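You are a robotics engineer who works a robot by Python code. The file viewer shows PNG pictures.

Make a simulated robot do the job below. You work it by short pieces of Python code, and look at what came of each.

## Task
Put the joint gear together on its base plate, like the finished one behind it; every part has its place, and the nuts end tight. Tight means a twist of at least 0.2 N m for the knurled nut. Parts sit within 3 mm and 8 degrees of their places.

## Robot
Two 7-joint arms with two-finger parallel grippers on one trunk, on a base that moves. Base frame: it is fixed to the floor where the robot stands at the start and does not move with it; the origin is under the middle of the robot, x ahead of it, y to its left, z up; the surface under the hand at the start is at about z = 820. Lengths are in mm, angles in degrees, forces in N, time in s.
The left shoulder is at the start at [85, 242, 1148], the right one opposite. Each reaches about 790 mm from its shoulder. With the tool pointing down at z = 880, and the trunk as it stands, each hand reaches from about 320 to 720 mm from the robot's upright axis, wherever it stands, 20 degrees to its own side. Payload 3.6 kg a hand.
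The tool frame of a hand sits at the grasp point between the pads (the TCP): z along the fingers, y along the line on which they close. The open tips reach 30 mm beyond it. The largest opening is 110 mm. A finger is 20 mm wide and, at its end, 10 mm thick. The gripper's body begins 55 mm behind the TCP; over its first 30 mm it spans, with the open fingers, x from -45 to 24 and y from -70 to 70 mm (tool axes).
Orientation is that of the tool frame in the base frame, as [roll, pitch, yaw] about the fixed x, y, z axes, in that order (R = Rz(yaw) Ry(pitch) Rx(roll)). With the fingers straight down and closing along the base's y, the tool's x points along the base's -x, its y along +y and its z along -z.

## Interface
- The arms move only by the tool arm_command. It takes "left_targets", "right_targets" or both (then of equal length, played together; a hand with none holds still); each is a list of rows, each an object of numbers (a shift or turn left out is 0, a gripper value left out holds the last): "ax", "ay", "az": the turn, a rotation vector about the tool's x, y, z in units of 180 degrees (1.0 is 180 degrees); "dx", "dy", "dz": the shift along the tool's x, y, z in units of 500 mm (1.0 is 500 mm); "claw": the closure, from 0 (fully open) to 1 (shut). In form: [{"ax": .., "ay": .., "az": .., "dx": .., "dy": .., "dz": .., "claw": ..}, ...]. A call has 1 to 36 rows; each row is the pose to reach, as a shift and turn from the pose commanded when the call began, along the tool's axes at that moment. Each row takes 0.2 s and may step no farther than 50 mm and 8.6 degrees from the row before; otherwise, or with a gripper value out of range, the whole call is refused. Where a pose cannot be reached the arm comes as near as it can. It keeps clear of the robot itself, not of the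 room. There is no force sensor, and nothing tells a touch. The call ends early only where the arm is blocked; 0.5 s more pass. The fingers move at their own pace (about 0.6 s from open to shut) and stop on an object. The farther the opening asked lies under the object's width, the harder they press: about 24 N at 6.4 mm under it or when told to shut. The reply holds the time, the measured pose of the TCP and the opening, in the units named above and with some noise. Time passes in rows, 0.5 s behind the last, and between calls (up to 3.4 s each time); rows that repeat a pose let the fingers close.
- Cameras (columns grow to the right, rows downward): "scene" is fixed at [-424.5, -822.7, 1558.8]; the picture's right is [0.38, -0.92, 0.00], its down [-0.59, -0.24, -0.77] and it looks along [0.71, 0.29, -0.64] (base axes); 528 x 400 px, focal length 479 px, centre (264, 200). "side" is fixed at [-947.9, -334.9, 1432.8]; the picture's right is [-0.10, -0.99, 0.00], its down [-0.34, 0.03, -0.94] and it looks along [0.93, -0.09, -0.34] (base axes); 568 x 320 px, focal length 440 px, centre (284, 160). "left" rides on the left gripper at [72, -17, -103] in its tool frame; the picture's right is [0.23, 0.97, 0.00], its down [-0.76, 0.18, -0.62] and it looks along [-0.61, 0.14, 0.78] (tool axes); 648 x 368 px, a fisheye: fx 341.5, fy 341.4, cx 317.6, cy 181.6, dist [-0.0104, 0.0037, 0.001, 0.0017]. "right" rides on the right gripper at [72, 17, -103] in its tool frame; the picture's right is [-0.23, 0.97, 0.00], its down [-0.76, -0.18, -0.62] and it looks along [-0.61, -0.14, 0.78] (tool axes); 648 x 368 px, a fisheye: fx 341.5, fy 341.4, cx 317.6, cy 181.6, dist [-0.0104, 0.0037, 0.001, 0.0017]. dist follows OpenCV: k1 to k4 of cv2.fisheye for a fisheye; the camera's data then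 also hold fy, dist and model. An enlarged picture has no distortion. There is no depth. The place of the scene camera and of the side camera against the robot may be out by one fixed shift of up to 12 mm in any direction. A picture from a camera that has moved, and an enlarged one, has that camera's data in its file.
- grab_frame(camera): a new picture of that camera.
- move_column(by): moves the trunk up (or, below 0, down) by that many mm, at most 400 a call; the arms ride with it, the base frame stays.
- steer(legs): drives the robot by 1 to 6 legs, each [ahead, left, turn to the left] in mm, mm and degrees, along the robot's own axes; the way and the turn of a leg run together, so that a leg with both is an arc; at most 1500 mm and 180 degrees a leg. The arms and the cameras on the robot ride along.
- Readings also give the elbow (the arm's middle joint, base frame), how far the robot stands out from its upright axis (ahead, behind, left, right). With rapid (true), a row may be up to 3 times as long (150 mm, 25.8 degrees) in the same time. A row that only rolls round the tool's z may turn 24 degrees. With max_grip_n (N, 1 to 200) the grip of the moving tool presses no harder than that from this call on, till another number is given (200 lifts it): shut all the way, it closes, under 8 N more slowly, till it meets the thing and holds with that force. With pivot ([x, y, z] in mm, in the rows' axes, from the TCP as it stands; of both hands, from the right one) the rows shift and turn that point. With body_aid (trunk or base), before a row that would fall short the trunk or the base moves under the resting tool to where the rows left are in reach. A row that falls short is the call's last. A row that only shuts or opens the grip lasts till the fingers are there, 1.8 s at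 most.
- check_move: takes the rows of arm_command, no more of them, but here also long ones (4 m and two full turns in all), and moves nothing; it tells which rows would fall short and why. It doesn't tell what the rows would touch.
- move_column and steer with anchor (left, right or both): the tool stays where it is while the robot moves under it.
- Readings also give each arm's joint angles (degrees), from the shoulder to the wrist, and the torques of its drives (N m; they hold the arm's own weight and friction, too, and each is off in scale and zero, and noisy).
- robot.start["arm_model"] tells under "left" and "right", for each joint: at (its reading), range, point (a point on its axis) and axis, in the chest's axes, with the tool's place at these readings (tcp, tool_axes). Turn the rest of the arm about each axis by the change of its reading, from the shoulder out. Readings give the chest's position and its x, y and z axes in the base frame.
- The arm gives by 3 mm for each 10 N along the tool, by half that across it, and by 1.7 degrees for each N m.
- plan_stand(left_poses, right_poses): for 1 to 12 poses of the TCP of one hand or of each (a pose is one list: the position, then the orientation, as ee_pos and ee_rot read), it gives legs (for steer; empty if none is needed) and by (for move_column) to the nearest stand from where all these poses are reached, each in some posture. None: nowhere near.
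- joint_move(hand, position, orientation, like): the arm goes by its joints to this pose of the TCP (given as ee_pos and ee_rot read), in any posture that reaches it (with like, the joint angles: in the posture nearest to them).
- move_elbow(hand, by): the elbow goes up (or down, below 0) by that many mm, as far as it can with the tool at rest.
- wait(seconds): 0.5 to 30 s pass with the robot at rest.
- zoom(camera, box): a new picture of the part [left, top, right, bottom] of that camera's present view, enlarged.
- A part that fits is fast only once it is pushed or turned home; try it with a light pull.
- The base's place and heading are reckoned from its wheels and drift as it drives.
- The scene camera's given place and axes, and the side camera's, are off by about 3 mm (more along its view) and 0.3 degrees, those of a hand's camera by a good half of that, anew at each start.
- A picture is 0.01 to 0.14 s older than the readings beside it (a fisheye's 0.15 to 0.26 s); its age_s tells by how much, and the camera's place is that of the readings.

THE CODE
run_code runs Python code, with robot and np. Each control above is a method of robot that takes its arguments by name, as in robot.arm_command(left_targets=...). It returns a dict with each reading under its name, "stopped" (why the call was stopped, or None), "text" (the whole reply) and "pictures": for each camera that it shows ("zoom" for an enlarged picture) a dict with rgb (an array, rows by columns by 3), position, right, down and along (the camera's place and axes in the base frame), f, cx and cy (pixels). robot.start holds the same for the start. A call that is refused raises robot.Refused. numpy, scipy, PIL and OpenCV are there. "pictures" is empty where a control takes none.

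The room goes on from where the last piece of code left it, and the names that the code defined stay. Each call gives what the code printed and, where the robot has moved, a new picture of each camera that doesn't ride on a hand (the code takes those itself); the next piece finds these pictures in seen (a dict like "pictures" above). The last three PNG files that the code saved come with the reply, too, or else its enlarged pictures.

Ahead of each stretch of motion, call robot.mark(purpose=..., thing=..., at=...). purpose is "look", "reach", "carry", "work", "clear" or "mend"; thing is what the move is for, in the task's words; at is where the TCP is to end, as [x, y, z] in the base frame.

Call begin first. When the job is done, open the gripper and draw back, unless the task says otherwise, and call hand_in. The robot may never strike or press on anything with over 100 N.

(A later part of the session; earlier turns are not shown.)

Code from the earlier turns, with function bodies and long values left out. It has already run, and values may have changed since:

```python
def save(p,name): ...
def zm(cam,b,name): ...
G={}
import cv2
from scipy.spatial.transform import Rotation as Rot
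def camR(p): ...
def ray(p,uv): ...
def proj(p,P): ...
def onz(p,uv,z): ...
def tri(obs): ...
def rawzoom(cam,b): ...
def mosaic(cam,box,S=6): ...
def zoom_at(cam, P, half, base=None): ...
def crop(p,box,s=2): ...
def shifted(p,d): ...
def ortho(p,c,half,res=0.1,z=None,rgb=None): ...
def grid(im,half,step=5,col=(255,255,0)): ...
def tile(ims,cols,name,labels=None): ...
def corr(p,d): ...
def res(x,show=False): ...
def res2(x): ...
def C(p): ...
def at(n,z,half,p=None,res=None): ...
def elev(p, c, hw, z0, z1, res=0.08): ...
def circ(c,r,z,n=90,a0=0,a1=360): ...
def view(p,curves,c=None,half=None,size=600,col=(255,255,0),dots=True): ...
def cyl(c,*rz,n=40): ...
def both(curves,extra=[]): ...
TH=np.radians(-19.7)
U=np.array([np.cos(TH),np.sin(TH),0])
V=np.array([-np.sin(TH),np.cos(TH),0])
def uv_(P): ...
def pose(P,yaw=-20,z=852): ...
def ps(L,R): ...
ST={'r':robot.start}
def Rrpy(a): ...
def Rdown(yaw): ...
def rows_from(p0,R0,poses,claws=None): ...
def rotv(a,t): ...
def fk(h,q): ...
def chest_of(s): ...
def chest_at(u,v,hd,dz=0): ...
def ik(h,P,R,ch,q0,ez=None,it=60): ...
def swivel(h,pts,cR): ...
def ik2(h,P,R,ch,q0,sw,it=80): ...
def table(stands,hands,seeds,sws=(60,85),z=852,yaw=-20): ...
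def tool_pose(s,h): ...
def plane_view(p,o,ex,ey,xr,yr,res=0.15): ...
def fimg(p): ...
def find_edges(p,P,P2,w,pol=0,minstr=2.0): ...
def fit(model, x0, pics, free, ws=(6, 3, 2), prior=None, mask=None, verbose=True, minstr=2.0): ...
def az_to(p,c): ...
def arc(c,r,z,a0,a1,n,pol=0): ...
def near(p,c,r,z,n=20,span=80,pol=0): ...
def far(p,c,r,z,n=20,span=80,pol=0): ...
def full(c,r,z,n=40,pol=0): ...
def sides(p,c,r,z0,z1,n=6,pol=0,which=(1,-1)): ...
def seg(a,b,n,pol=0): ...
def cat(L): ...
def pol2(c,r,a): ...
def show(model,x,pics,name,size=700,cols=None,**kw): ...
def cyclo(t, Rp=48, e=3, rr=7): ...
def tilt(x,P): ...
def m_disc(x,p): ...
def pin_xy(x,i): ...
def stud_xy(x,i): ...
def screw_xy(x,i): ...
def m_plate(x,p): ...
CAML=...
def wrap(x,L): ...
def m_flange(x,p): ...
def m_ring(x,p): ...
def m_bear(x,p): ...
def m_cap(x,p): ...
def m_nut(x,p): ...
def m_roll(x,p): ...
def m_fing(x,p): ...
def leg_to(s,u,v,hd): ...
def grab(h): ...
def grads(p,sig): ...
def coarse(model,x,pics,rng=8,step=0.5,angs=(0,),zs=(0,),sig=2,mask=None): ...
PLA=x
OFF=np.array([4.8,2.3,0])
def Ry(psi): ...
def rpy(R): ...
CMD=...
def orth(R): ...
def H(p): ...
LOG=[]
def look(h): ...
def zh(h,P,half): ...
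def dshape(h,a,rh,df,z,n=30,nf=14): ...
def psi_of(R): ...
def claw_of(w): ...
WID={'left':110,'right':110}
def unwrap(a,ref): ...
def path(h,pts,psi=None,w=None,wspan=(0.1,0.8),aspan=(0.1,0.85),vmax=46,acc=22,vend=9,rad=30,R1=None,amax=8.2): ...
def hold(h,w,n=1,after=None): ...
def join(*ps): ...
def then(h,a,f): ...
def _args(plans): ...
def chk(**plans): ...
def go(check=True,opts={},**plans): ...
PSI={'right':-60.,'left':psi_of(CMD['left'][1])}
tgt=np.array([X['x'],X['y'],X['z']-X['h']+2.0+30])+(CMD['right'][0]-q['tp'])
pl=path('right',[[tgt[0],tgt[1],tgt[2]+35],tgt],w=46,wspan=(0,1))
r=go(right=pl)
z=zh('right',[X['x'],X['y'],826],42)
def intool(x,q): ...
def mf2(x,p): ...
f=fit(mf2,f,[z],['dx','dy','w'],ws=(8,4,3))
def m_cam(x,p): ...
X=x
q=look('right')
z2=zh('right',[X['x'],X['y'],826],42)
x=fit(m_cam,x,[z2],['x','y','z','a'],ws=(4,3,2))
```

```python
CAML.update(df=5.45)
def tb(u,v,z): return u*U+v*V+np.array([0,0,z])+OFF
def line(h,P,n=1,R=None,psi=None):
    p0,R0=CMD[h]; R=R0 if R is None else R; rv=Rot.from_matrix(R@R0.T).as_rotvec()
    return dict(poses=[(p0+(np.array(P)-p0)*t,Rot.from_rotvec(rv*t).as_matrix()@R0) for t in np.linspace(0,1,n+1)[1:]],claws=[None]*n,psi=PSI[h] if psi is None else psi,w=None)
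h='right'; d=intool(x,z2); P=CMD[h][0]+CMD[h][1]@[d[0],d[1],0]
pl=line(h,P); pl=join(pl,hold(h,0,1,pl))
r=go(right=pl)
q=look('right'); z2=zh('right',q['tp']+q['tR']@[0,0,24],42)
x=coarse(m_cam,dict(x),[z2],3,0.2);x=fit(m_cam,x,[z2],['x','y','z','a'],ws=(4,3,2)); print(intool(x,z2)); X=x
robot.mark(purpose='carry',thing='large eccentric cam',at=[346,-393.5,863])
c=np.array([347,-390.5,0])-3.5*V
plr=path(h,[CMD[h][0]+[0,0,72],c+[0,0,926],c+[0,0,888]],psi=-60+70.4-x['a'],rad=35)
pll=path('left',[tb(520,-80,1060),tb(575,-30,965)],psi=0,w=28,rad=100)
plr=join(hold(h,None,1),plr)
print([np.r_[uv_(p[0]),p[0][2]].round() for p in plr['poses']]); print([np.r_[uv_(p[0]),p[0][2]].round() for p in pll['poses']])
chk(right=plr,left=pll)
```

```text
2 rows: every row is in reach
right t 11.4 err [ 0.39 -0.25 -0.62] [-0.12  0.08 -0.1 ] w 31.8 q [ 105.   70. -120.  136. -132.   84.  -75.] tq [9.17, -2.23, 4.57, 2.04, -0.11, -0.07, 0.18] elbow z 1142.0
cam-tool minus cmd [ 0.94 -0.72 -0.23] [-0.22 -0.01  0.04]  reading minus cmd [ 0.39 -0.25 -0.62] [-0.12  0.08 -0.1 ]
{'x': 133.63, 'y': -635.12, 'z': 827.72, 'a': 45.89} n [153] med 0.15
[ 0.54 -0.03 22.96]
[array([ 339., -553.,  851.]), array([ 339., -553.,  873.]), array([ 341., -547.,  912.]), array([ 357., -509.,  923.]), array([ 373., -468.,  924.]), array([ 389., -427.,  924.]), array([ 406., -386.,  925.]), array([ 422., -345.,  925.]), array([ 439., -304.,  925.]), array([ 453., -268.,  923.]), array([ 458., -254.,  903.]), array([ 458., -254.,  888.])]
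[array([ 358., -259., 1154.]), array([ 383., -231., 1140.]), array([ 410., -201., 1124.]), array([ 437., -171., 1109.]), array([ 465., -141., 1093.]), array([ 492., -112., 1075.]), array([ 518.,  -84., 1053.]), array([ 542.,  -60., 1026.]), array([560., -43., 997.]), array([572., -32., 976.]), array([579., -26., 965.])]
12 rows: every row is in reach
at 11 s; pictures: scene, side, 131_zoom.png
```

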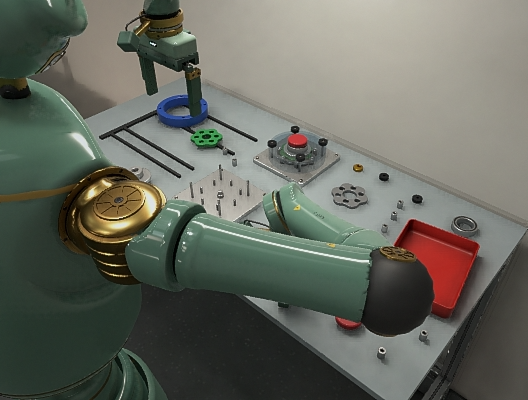

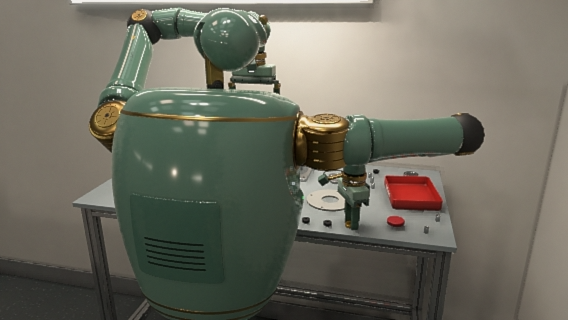

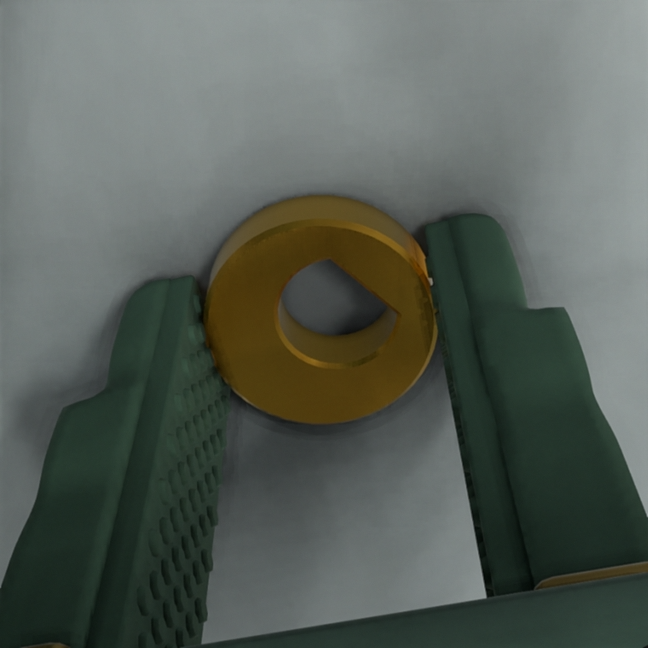

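```python
plr['poses']=plr['poses'][1:]; plr['claws']=plr['claws'][1:]
r=go(right=plr,left=pll)
q=look('right'); save(q,'a0.png')
def held(x0,q0,q):
    # carry a part fitted at picture q0 over to picture q
    d=intool(x0,q0); P=q['tp']+q['tR']@d; y=dict(x0,x=P[0],y=P[1],z=P[2])
    if 'a' in x0: y['a']=x0['a']+np.degrees(Rot.from_matrix(q['tR']@q0['tR'].T).as_rotvec()[2])
    return y
x=held(X,z2,q); zc=zh('right',[x['x'],x['y'],x['z']-4],30)
x=fit(m_cam,x,[zc],['x','y','z','a'],ws=(6,3,2)); print(intool(x,zc)); X=x
zp=zh('right',[347,-390,840],110); print(zp['f'])
def free_mask(h,w,occl=()):
    def m(p,P):
        o=(p['position']-p['tp'])@p['tR']; Q=(P-p['tp'])@p['tR']; ok=np.ones(len(P),bool)
        boxes=[([-11.5,w/2-1.5,-60],[11.5,w/2+11.5,31.5]),([-11.5,-w/2-11.5,-60],[11.5,-w/2+1.5,31.5]),([-11.5,w/2,-60],[11.5,w/2+16,4]),([-11.5,-w/2-16,-60],[11.5,-w/2,4]),([-46,-72,-100],[26,72,-53])]
        d=Q-o
        for lo,hi in boxes:
            t1=(np.array(lo)-o)/d; t2=(np.array(hi)-o)/d; tn=np.minimum(t1,t2).max(1); tf=np.maximum(t1,t2).min(1); ok&=~((tn<tf)&(tn<0.995)&(tf>0))
        for (cx,cy,r_,z0,z1) in occl:
            for zz in np.linspace(z0,z1,6):
                t=(zz-p['position'][2])/(P[:,2]-p['position'][2]); I=p['position']+t[:,None]*(P-p['position']); ok&=~((np.hypot(I[:,0]-cx,I[:,1]-cy)<r_)&(t<1))
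        return ok
    return m
mk=free_mask('right',r['right_gripper_width'],[(x['x'],x['y'],18,x['z']-9,x['z'])])
pl_=coarse(m_plate,dict(PLA,z=831),[zp],6,0.4,angs=(-0.7,0,0.7),zs=(-1.5,0,1.5),mask=mk)
pl_=fit(m_plate,pl_,[zp],['x','y','z','a'],ws=(5,3,2),mask=mk); pl2=fit(m_plate,dict(pl_,tx=0,ty=0),[zp],['x','y','z','a','tx','ty'],ws=(3,2),mask=mk)
P=m_plate(pl2,zp)[0]; tile([view(zp,[P[mk(zp,P)],m_cam(x,zp)[0]],size=1000)],1,'a1.png'); show(m_cam,x,[zc],'a2.png')
```

```text
11 rows: every row is in reach
right t 14.6 err [1.48 0.2  0.1 ] [-0.03  0.22  0.19] w 31.8 q [ 104.    8. -106.   91. -113.   88.  -88.] tq [16.84, -0.65, 6.25, -0.04, -0.11, -0.08, 0.16] elbow z 1156.2
left t 14.6 err [-0.73  1.77  3.5 ] [-0.15  0.16  0.  ] w 28.4 q [ 108.   37. -101.   79.  129. -103.   73.] tq [11.6, -0.76, 4.82, -0.67, 0.08, -0.08, 0.1] elbow z 1177.3
cam-tool minus cmd [ 1.13 -0.01 -0.45] [-0.04  0.18  0.22]  reading minus cmd [1.48 0.2  0.1 ] [-0.03  0.22  0.19]
{'x': 346.63, 'y': -393.53, 'z': 864.43, 'a': 70.39} n [148] med 0.25
[ 0.38 -0.04 23.13]
361.0
{'x': 346.84, 'y': -390.62, 'z': 830.87, 'a': -19.53} n [268] med 0.17
{'x': 346.82, 'y': -390.57, 'z': 830.95, 'a': -19.51, 'tx': 0.21, 'ty': 0.03} n [268] med 0.16
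at 15 s; pictures: scene, side, a0.png, a1.png, a2.png
```

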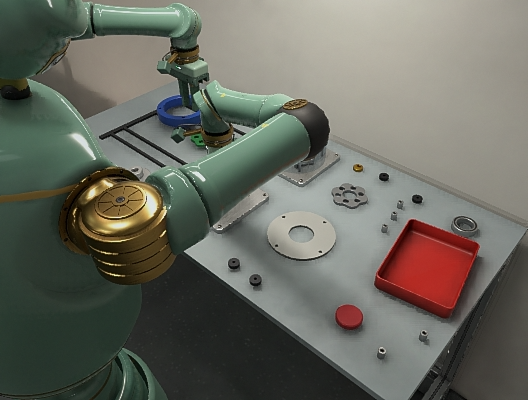

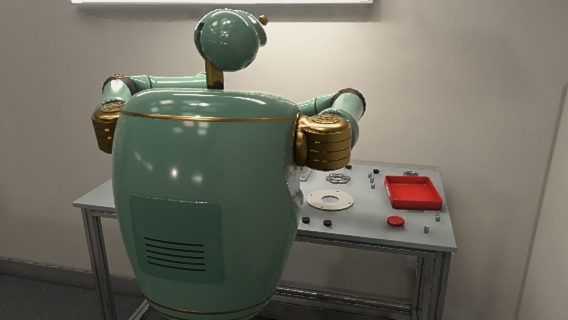

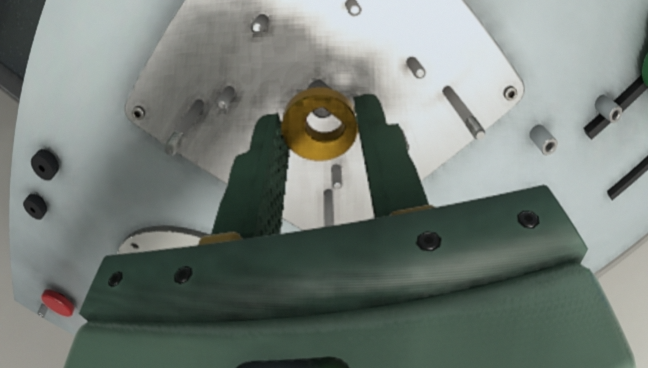

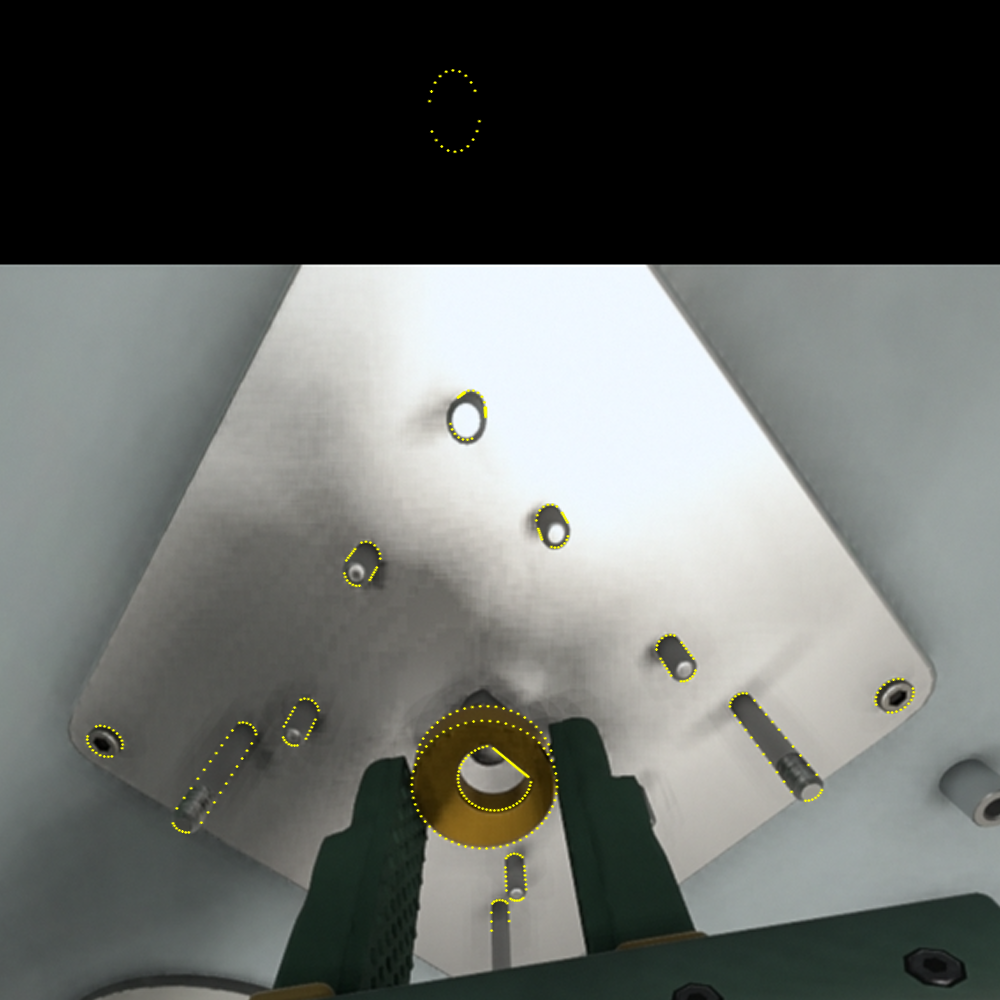

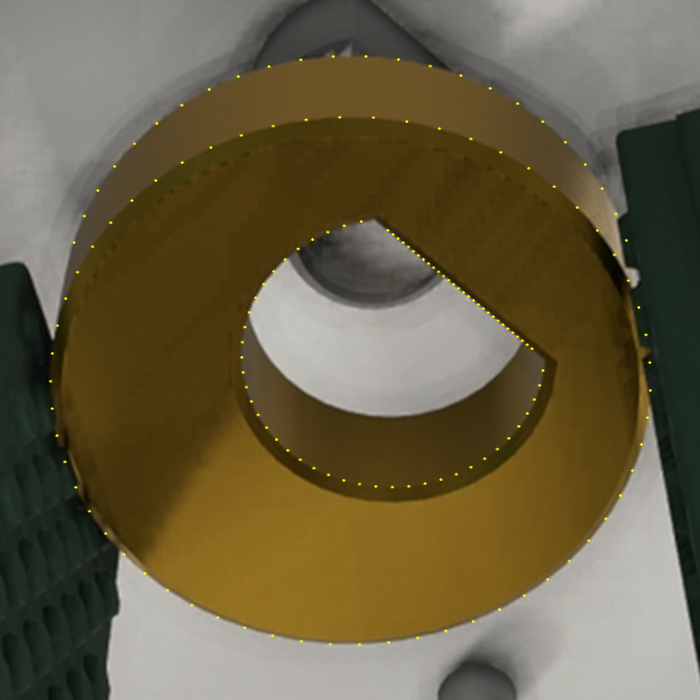

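```python
def inview(h,P,m=12):
    uv=proj(G[h],P); return (uv[:,0]>m)&(uv[:,0]<648-m)&(uv[:,1]>m)&(uv[:,1]<368-m)
def tiles_for(h,P,mk,q,half=40):
    # enlargements that cover the visible model points
    P=P[inview(h,P,4)&mk(q,P)]; uv=proj(G[h],P); out=[]; left=np.ones(len(P),bool); hb=half*1.6
    while left.sum()>6 and len(out)<10:
        idx=np.where(left)[0]; cnt=[((np.abs(uv[idx]-uv[i]).max(1)<hb*0.85)).sum() for i in idx]; i=idx[int(np.argmax(cnt))]
        m=left&(np.abs(uv-uv[i]).max(1)<hb*0.85); c=(uv[m].min(0)+uv[m].max(0))/2
        p=rawzoom(h,[max(0,c[0]-hb),max(0,c[1]-hb),min(648,c[0]+hb),min(368,c[1]+hb)]); p['cam']=h; out.append(H(p))
        left&=~(np.abs(uv-c).max(1)<hb*0.9)
    return out
def m_plate(x,p):
    L=[];z=x['z'];cp=x.get('cp',0.7)
    for i in x.get('pins',range(7)):
        c=pin_xy(x,i); L+=[sides(p,c,x['rpin'],z+2,z+x['hp']-2,8),near(p,c,x['rpin'],z,8,70),far(p,c,x['rpin'],z+x['hp']-cp,8,70)]
    for i in x.get('rolls',[]):
        c=pin_xy(x,i); L+=[]
    for i in x.get('studs',range(4)):
        c=stud_xy(x,i); zb=x.get('zb',0)
        if zb<28: L+=[sides(p,c,x['rst'],z+zb+2,z+31,10)]
        L+=[far(p,c,x['rst'],z+x['hs']-cp,8,70),full(c,x['rtip'],z+x['hs'],12)]
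        if zb==0: L+=[near(p,c,x['rst'],z,8,70)]
    for i in x.get('screws',range(4)):
        c=screw_xy(x,i); L+=[near(p,c,x['rsc'],z,12,80),far(p,c,x['rsc'],z+x['hsc'],12,80)]
    return wrap(x,L)
g=dict(pl2,hp=17,hs=45.2,rtip=2.2,rst=2.95,rpin=3,hsc=2)
TP=tiles_for('right',m_plate(g,q)[0],mk,q); print(len(TP),[round(t['f']) for t in TP])
g=fit(m_plate,g,TP,['x','y','z','a','tx','ty','rpin','hp','rst','hs','rtip','rsc','hsc'],ws=(8,4,3),mask=mk)
def showtiles(model,x,pics,mk,name,size=500):
    ims=[]
    for p in pics:
        P=model(x,p)[0]; P=P[mk(p,P)]; im=p['rgb'].copy()
        for a,b in proj(p,P): 
            if 0<a<648 and 0<b<648: cv2.circle(im,(int(a*16),int(b*16)),16,(255,255,0),-1,cv2.LINE_AA,4)
        ims.append(cv2.resize(im,(size,size),interpolation=cv2.INTER_AREA))
    tile(ims,min(3,len(ims)),name)
showtiles(m_plate,g,TP,mk,'a0.png',600)
```

```text
5 [1332, 1242, 1675, 1482, 1516]
{'x': 346.95, 'y': -390.6, 'z': 830.62, 'a': -19.48, 'tx': 0.21, 'ty': 0.05, 'rpin': 2.97, 'hp': 16.15, 'rst': 2.87, 'hs': 45.9, 'rtip': 1.97, 'rsc': 4.14, 'hsc': 2.39} n [82, 96, 48, 59, 59] med 0.19
at 15 s; pictures: a0.png
```

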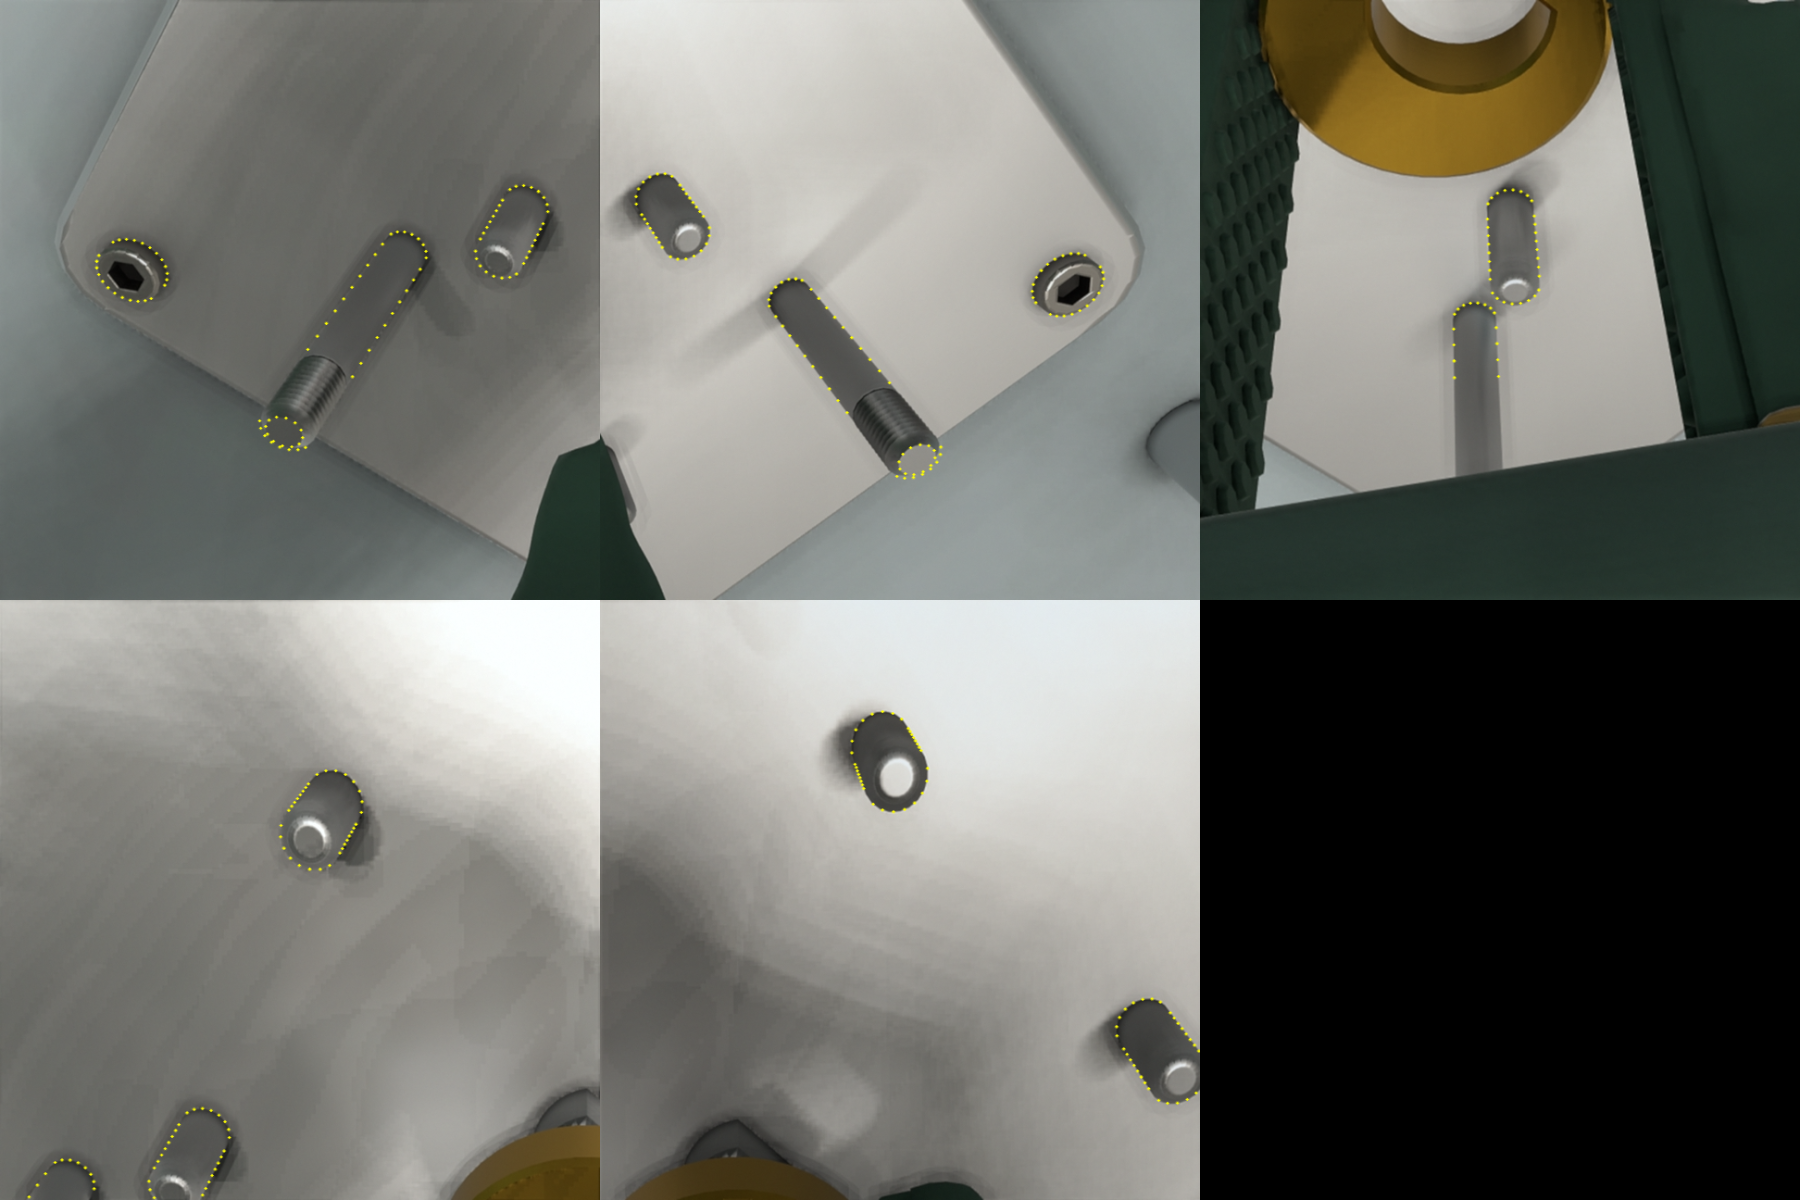

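```python
PLD=dict(g,cp=0.7,hs=45.9); 
def m_plate(x,p):
    L=[];z=x['z']
    for i in x.get('pins',range(7)):
        c=pin_xy(x,i); L+=[sides(p,c,x['rpin'],z+2,z+14,8),near(p,c,x['rpin'],z,8,70),far(p,c,x['rpin'],z+15.45,8,70)]
    for i in x.get('studs',range(4)):
        c=stud_xy(x,i); zb=x.get('zb',0)
        if zb<28: L+=[sides(p,c,x['rst'],z+zb+2,z+31,10)]
        L+=[far(p,c,2.95,z+x['hs']-1.2,8,70),near(p,c,x['rtip'],z+x['hs'],10,100)]
        if zb==0: L+=[near(p,c,x['rst'],z,8,70)]
    for i in x.get('screws',range(4)):
        c=screw_xy(x,i); L+=[near(p,c,x['rsc'],z,12,80),far(p,c,x['rsc'],z+x['hsc'],12,80)]
    return wrap(x,L)
PLH={'right':dict(PLD),'left':dict(PLD,x=PLA['x'],y=PLA['y'])}
def plate_fit(h,q,mk,name='a0.png',rng=3,**kw):
    g=dict(PLH[h],tx=0,ty=0,**kw); TP=tiles_for(h,m_plate(g,q)[0],mk,q)
    g=coarse(m_plate,g,TP,rng,0.25,angs=(-0.5,0,0.5),zs=(-1.5,-0.75,0,0.75,1.5),sig=3,mask=mk)
    g=fit(m_plate,g,TP,['x','y','z','a'],ws=(8,4),mask=mk,verbose=False)
    g=fit(m_plate,g,TP,['x','y','z','a','tx','ty'],ws=(5,3),mask=mk,prior={'tx':(0,0.3),'ty':(0,0.3)})
    if name: showtiles(m_plate,g,TP,mk,name,400)
    PLH[h].update({k_:g[k_] for k_ in 'xyza'}); LOG[-1]['plate']=dict(g); return g
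g=plate_fit('right',q,mk,None)
hole=pol2((X['x'],X['y']),X['e'],X['a']); d=np.r_[np.array([g['x'],g['y']])-hole,g['z']+10.7-(X['z']-9)]; print(d,g['a']+90-X['a'])
h='right'; P=CMD[h][0]+d
pl=line(h,CMD[h][0]+[d[0],d[1],-6]); pl=then(h,pl,lambda:line(h,P))
r=go(right=pl); q0=zc; q=look(h)
x=held(X,q0,q); zc=zh(h,[x['x'],x['y'],x['z']-4],30); X=fit(m_cam,x,[zc],['x','y','z','a'],ws=(4,3,2)); print(intool(X,zc))
mk=free_mask(h,r['right_gripper_width'],[(X['x'],X['y'],18,X['z']-9,X['z'])]); g=plate_fit(h,q,mk)
hole=pol2((X['x'],X['y']),X['e'],X['a']); d=np.r_[np.array([g['x'],g['y']])-hole,g['z']-(X['z']-9)]; print(d,g['a']+90-X['a'])
show(m_cam,X,[zc],'a1.png')
```

```text
{'x': 346.92, 'y': -390.58, 'z': 830.67, 'a': -19.48, 'tx': 0.24, 'ty': 0.02} n [72, 98, 48, 61, 59] med 0.19
[ -0.88  -0.35 -14.06] 0.12788680682174913
2 rows: every row is in reach
right t 15.5 err [-0.24 -1.36  0.46] [-0.03  0.22  0.19] w 31.8 q [ 102.    8. -107.   91. -114.   87.  -87.] tq [16.77, -0.72, 6.32, 0.33, -0.11, -0.11, 0.18] elbow z 1145.9
cam-tool minus cmd [ 0.18  0.39 -0.75] [-0.1   0.27  0.16]  reading minus cmd [-0.24 -1.36  0.46] [-0.03  0.22  0.19]
{'x': 344.77, 'y': -393.53, 'z': 849.98, 'a': 70.34} n [150] med 0.16
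[ 0.35 -0.04 23.21]
{'x': 346.66, 'y': -390.23, 'z': 829.15, 'a': -19.52, 'tx': 0.19, 'ty': 0.06} n [94, 102, 55, 51, 34] med 0.2
[  0.71   0.   -11.82] 0.14205340511013276
at 15 s; pictures: scene, side, a0.png, a1.png
```

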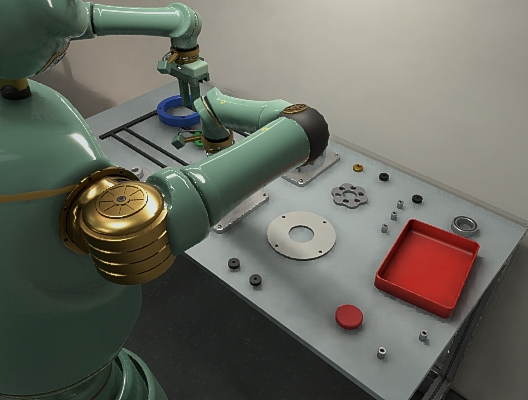

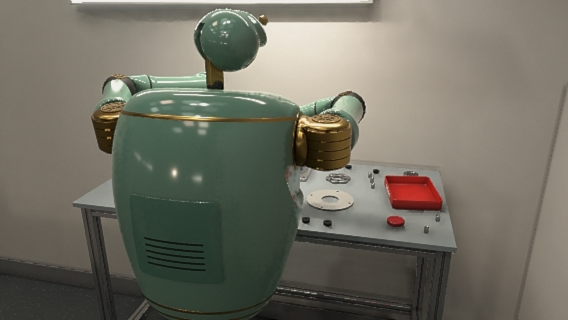

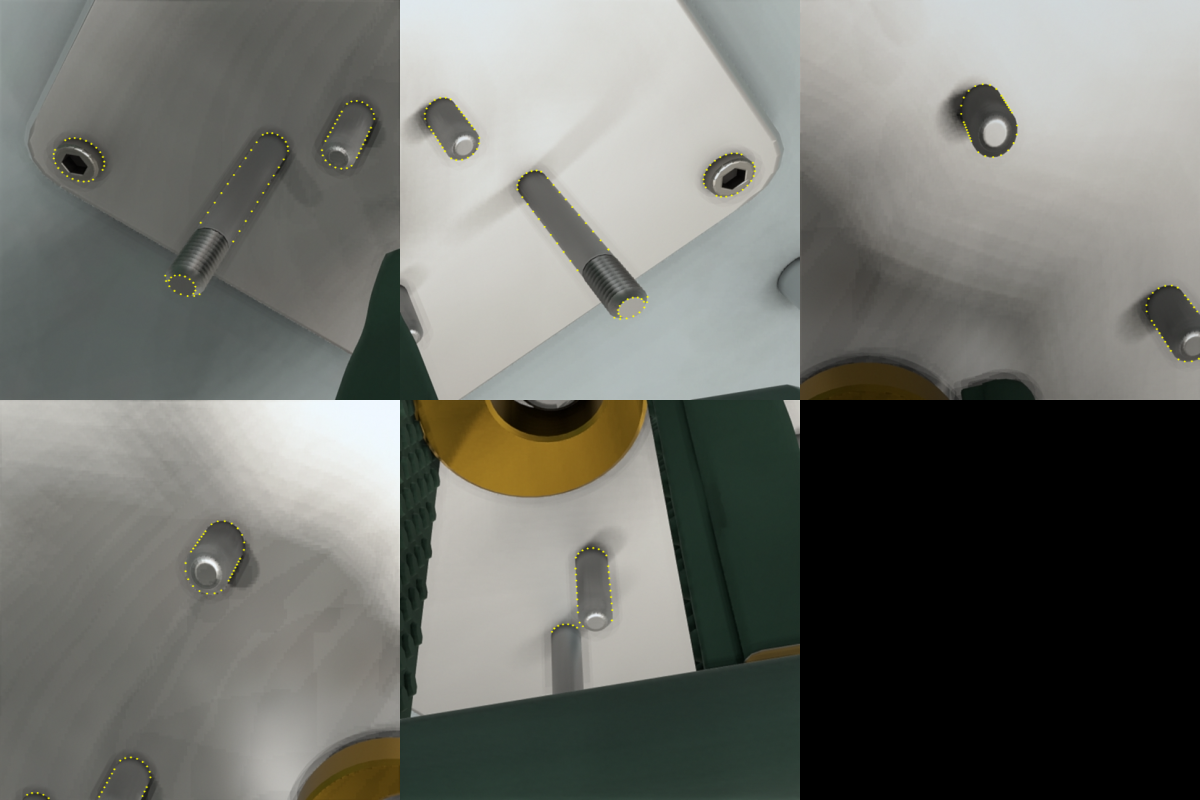

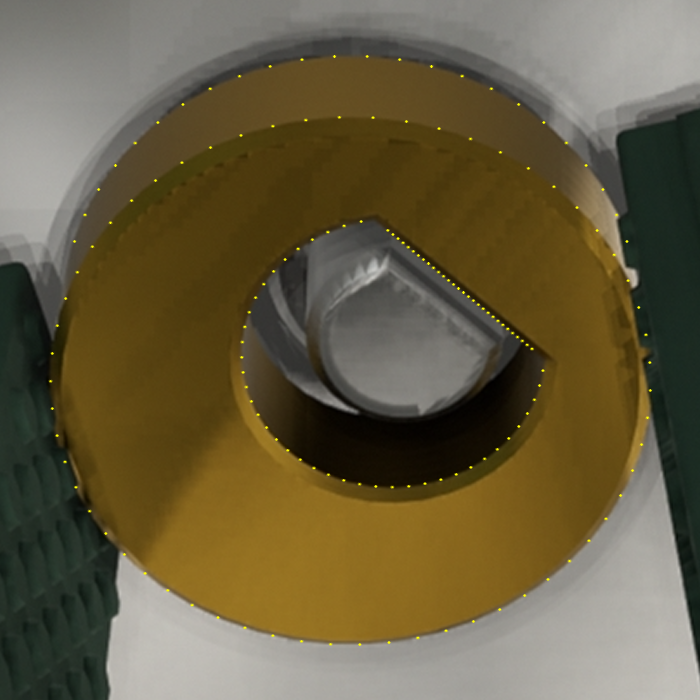

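```python
zs=zh('right',[g['x'],g['y'],g['z']+16],14)
ims=[]
for zz in (g['z']+18,X['z']-0.6):
    im=ortho(zs,[g['x'],g['y'],zz],11,0.025); ims.append(grid(im,11,2))
tile(ims,2,'a0.png')
def m_shaft(x,p):
    c=(x['x'],x['y']); return wrap(x,dshape(c,x['a'],x['r']-0.6,x['df']-0.6,x['z'],40,30))
for df in (3.0,3.5,4):
    y=fit(m_shaft,dict(x=g['x'],y=g['y'],z=g['z']+18,a=g['a']+90+3,r=5.5,df=df),[zs],['z','a','r','df'],ws=(12,6,3))
show(m_shaft,y,[zs],'a1.png')
```

```text
{'z': 847.29, 'a': 70.59, 'r': 5.29, 'df': 3.33} n [69] med 0.12
{'z': 847.29, 'a': 70.59, 'r': 5.29, 'df': 3.33} n [69] med 0.13
{'z': 847.31, 'a': 70.42, 'r': 5.29, 'df': 4.27} n [69] med 0.08
at 15 s; pictures: a0.png, a1.png
```

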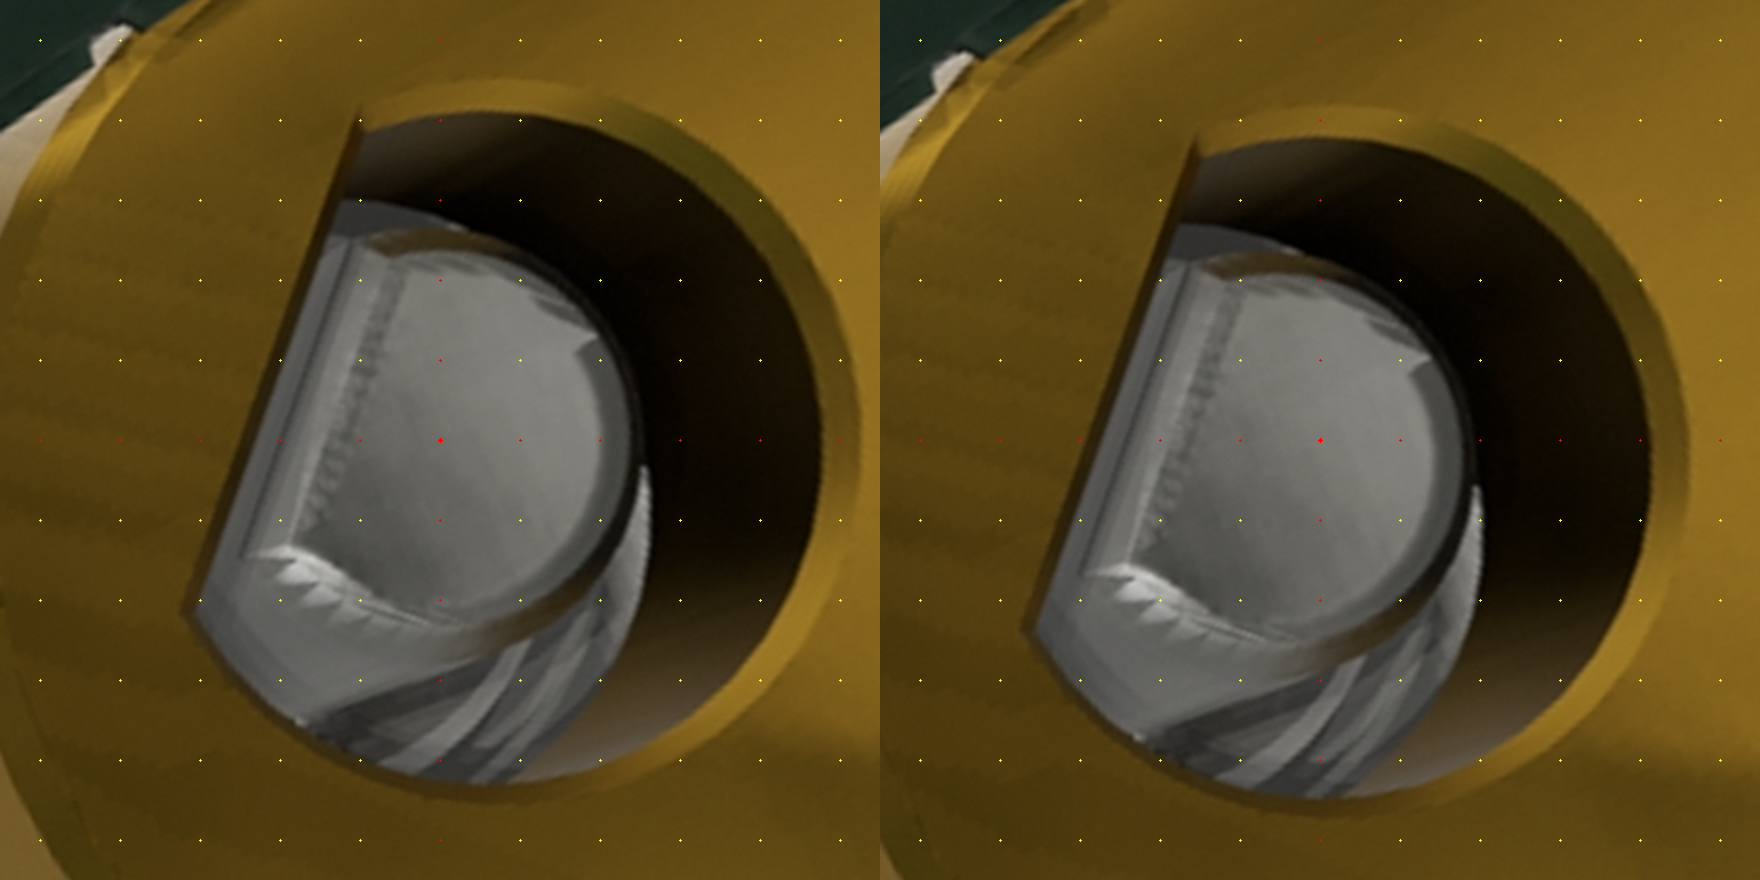

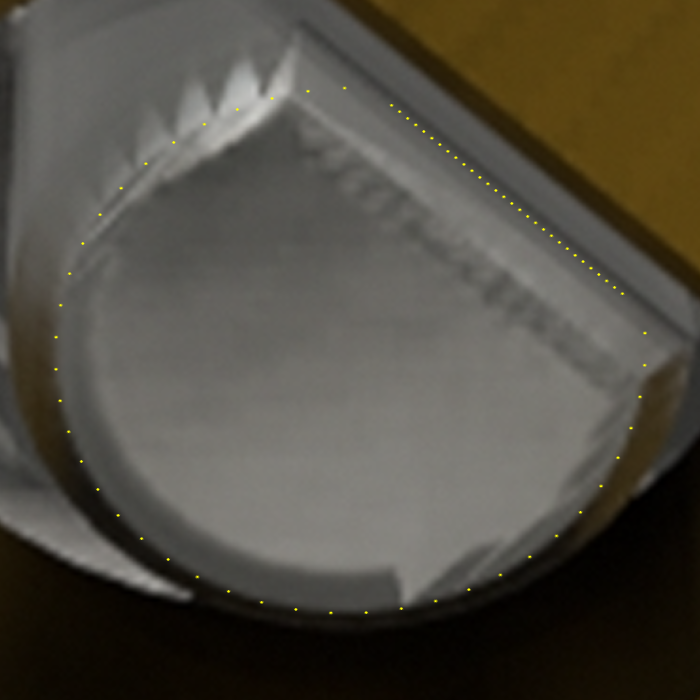

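```python
P0=CMD[h][0]
pl=line(h,P0+[d[0]*0.8,d[1]*0.8,-1.5]); pl=then(h,pl,lambda:line(h,P0+[d[0]*0.8,d[1]*0.8,d[2]-0.6],3))
r=go(right=pl); q0=zc; q=look(h)
x=held(X,q0,q); zc=zh(h,[x['x'],x['y'],x['z']-4],30); X=fit(m_cam,x,[zc],['x','y','z','a'],ws=(4,3,2)); print(intool(X,zc))
mk=free_mask(h,r['right_gripper_width'],[(X['x'],X['y'],18,X['z']-9,X['z'])]); g=plate_fit(h,q,mk,None)
hole=pol2((X['x'],X['y']),X['e'],X['a']); d=np.r_[np.array([g['x'],g['y']])-hole,g['z']-(X['z']-9)]; print(d,g['a']+90-X['a'])
show(m_cam,X,[zc],'a1.png')
```

```text
4 rows: every row is in reach
right t 16.6 err [ 0.69 -0.76 -0.22] [-0.11  0.16  0.19] w 31.8 q [ 101.    8. -108.   90. -115.   86.  -87.] tq [16.17, -2.48, 6.04, 0.94, 0.34, 0.03, 0.14] elbow z 1140.5
cam-tool minus cmd [ 1.52 -0.56  0.45] [-0.06  0.01  0.13]  reading minus cmd [ 0.69 -0.76 -0.22] [-0.11  0.16  0.19]
{'x': 346.76, 'y': -394.45, 'z': 838.79, 'a': 70.39} n [144] med 0.24
[ 0.38 -0.06 23.17]
{'x': 348.01, 'y': -390.95, 'z': 828.08, 'a': -19.55, 'tx': 0.28, 'ty': -0.01} n [93, 100, 67, 41, 16] med 0.19
[ 0.07  0.2  -1.71] 0.059382229181807134
at 17 s; pictures: scene, side, a1.png
```

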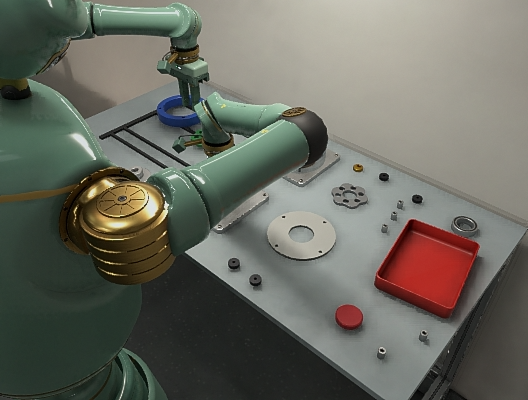

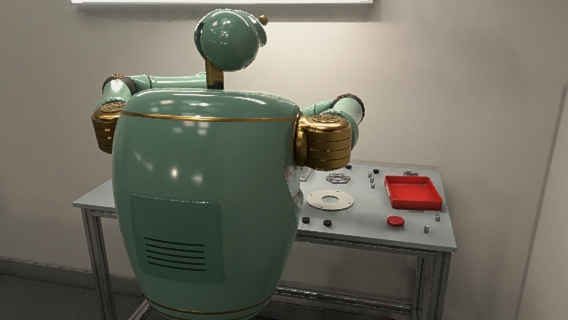

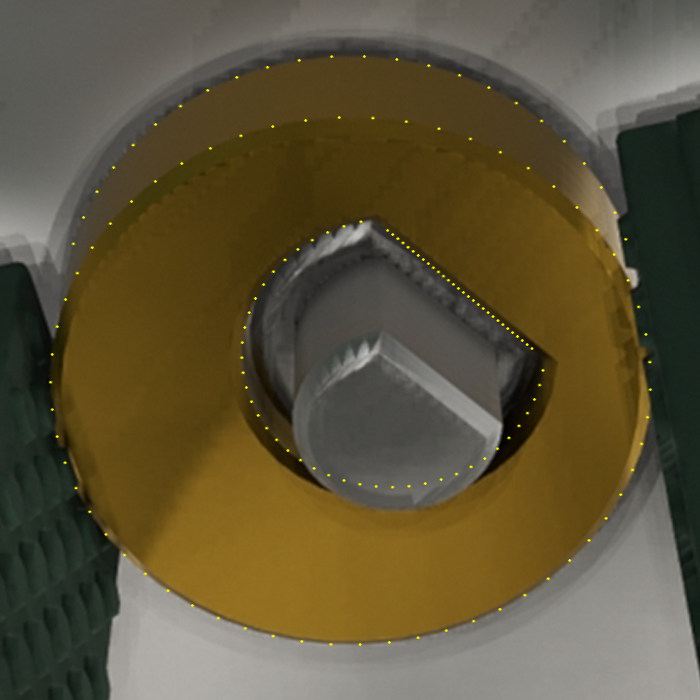

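```python
q0=zc; q=look(h)
x=held(X,q0,q); zc=zh(h,[x['x'],x['y'],x['z']-4],30); X=fit(m_cam,x,[zc],['x','y','z','a'],ws=(4,3,2)); print(intool(X,zc))
g=plate_fit(h,q,mk,None)
hole=pol2((X['x'],X['y']),X['e'],X['a']); d=np.r_[np.array([g['x'],g['y']])-hole,g['z']-(X['z']-9)]; print(d,g['a']+90-X['a'])
print(ST['r']['text'])
for e in LOG:
    if 'plate' in e: print(e['cmd'][0],e['p'],e['cam'],[round(e['plate'][k_],2) for k_ in 'xyz'])
```

```text
cam-tool minus cmd [ 1.52 -0.56  0.45] [-0.06  0.01  0.13]  reading minus cmd [ 0.69 -0.76 -0.22] [-0.11  0.16  0.19]
{'x': 346.76, 'y': -394.47, 'z': 838.72, 'a': 70.44} n [144] med 0.25
[ 0.36 -0.08 23.25]
{'x': 348.01, 'y': -390.96, 'z': 828.08, 'a': -19.55, 'tx': 0.29, 'ty': -0.02} n [94, 99, 69, 40, 16] med 0.21
[ 0.08  0.22 -1.64] 0.005599295188801534
clock: 16.6
left_ee_pos: [534.8, -218.1, 967.4]
left_ee_rot: [-179.8, -0.1, 160.3]
left_gripper_width: 28.4
left_joint angles: [108.3, 37.5, -100.7, 79.6, 129.4, -102.9, 72.9]
left_joint torques: [11.65, 0.21, 4.88, -0.54, 0.03, -0.01, 0.11]
left_elbow: [368.1, 18.0, 1177.3]
right_ee_pos: [346.2, -394.9, 861.3]
right_ee_rot: [-179.8, 0.0, 125.0]
right_gripper_width: 31.8
right_joint angles: [100.9, 7.7, -107.7, 90.2, -114.7, 86.1, -86.8]
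right_joint torques: [16.17, -2.48, 6.04, 0.94, 0.34, 0.03, 0.14]
right_elbow: [194.0, -628.6, 1140.5]
right joints allow a turn about the tool's z of: [280.0, -90.0]
trunk travel left (down, up): [-265.0, 498.0]
robot x, y, heading: [-96.4, -255.0, -19.1]
stands out: [638.0, 327.0, 480.0, 319.0]
chest position: [-31.7, -274.6, 1151.0]
chest axes: [[0.9284, -0.3235, -0.1828], [0.3291, 0.9443, 0.0], [0.1726, -0.0601, 0.9832]]
[ 345.82 -393.8   888.  ] [ 347.3 -393.6  888.1] [ 318.5 -325.   989.7] [np.float64(346.92), np.float64(-390.58), np.float64(830.67)]
[ 344.94 -394.14  873.94] [ 344.7 -395.5  874.4] [ 316.9 -324.8  975.3] [np.float64(346.66), np.float64(-390.23), np.float64(829.15)]
[ 345.51 -394.14  861.52] [ 346.2 -394.9  861.3] [ 318.4 -325.8  964. ] [np.float64(348.01), np.float64(-390.95), np.float64(828.08)]
[ 345.51 -394.14  861.52] [ 346.2 -394.9  861.3] [ 318.4 -325.8  964. ] [np.float64(348.01), np.float64(-390.96), np.float64(828.08)]
at 17 s; pictures: 175_zoom.png, 176_zoom.png, 177_zoom.png
```

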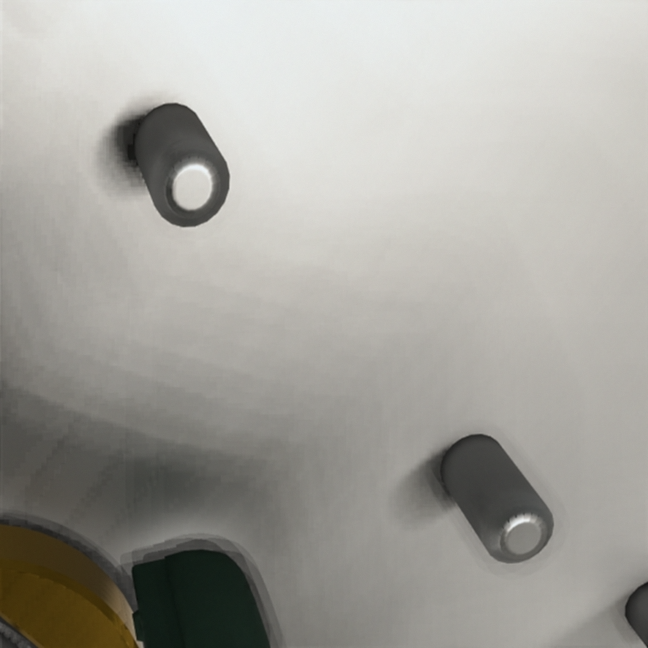

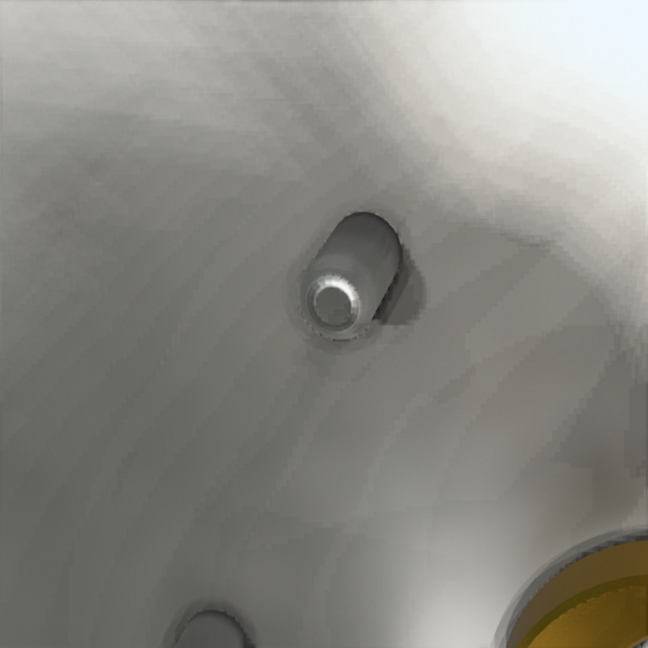

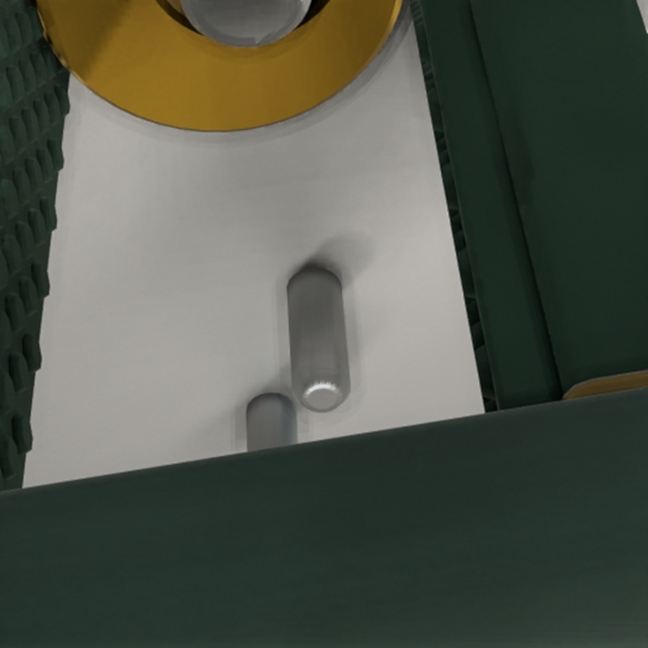

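```python
robot.mark(purpose='work',thing='large eccentric cam',at=[float(a) for a in CMD[h][0]+[0,0,-2]])
r=go(right=line(h,CMD[h][0]+[0,0,-3.5],2)); q0=zc; q=look(h)
x=held(X,q0,q); zc=zh(h,[x['x'],x['y'],x['z']-4],30); X=fit(m_cam,x,[zc],['x','y','z','a'],ws=(4,3,2)); print(intool(X,zc))
g=plate_fit(h,q,mk,None)
hole=pol2((X['x'],X['y']),X['e'],X['a']); d=np.r_[np.array([g['x'],g['y']])-hole,g['z']-(X['z']-9)]; print(d,g['a']+90-X['a'])
show(m_cam,X,[zc],'a1.png')
```

```text
2 rows: every row is in reach
right t 17.2 err [ 0.69 -0.76  3.28] [-0.11  0.16  0.19] w 31.8 q [ 101.    8. -108.   90. -115.   86.  -87.] tq [12.4, -2.1, 3.88, 1.54, 0.29, -0.26, 0.16] elbow z 1138.5
cam-tool minus cmd [ 1.5  -0.54  3.9 ] [-0.1   0.    0.09]  reading minus cmd [ 0.69 -0.76  3.28] [-0.11  0.16  0.19]
{'x': 346.71, 'y': -394.44, 'z': 838.73, 'a': 70.16} n [139] med 0.19
[ 0.4  -0.09 23.18]
{'x': 348.0, 'y': -390.97, 'z': 830.48, 'a': -19.55, 'tx': 0.35, 'ty': -0.05} n [91, 94, 67, 38, 13] med 0.23
[0.1  0.18 0.75] 0.282411969280119
at 17 s; pictures: scene, side, a1.png
```

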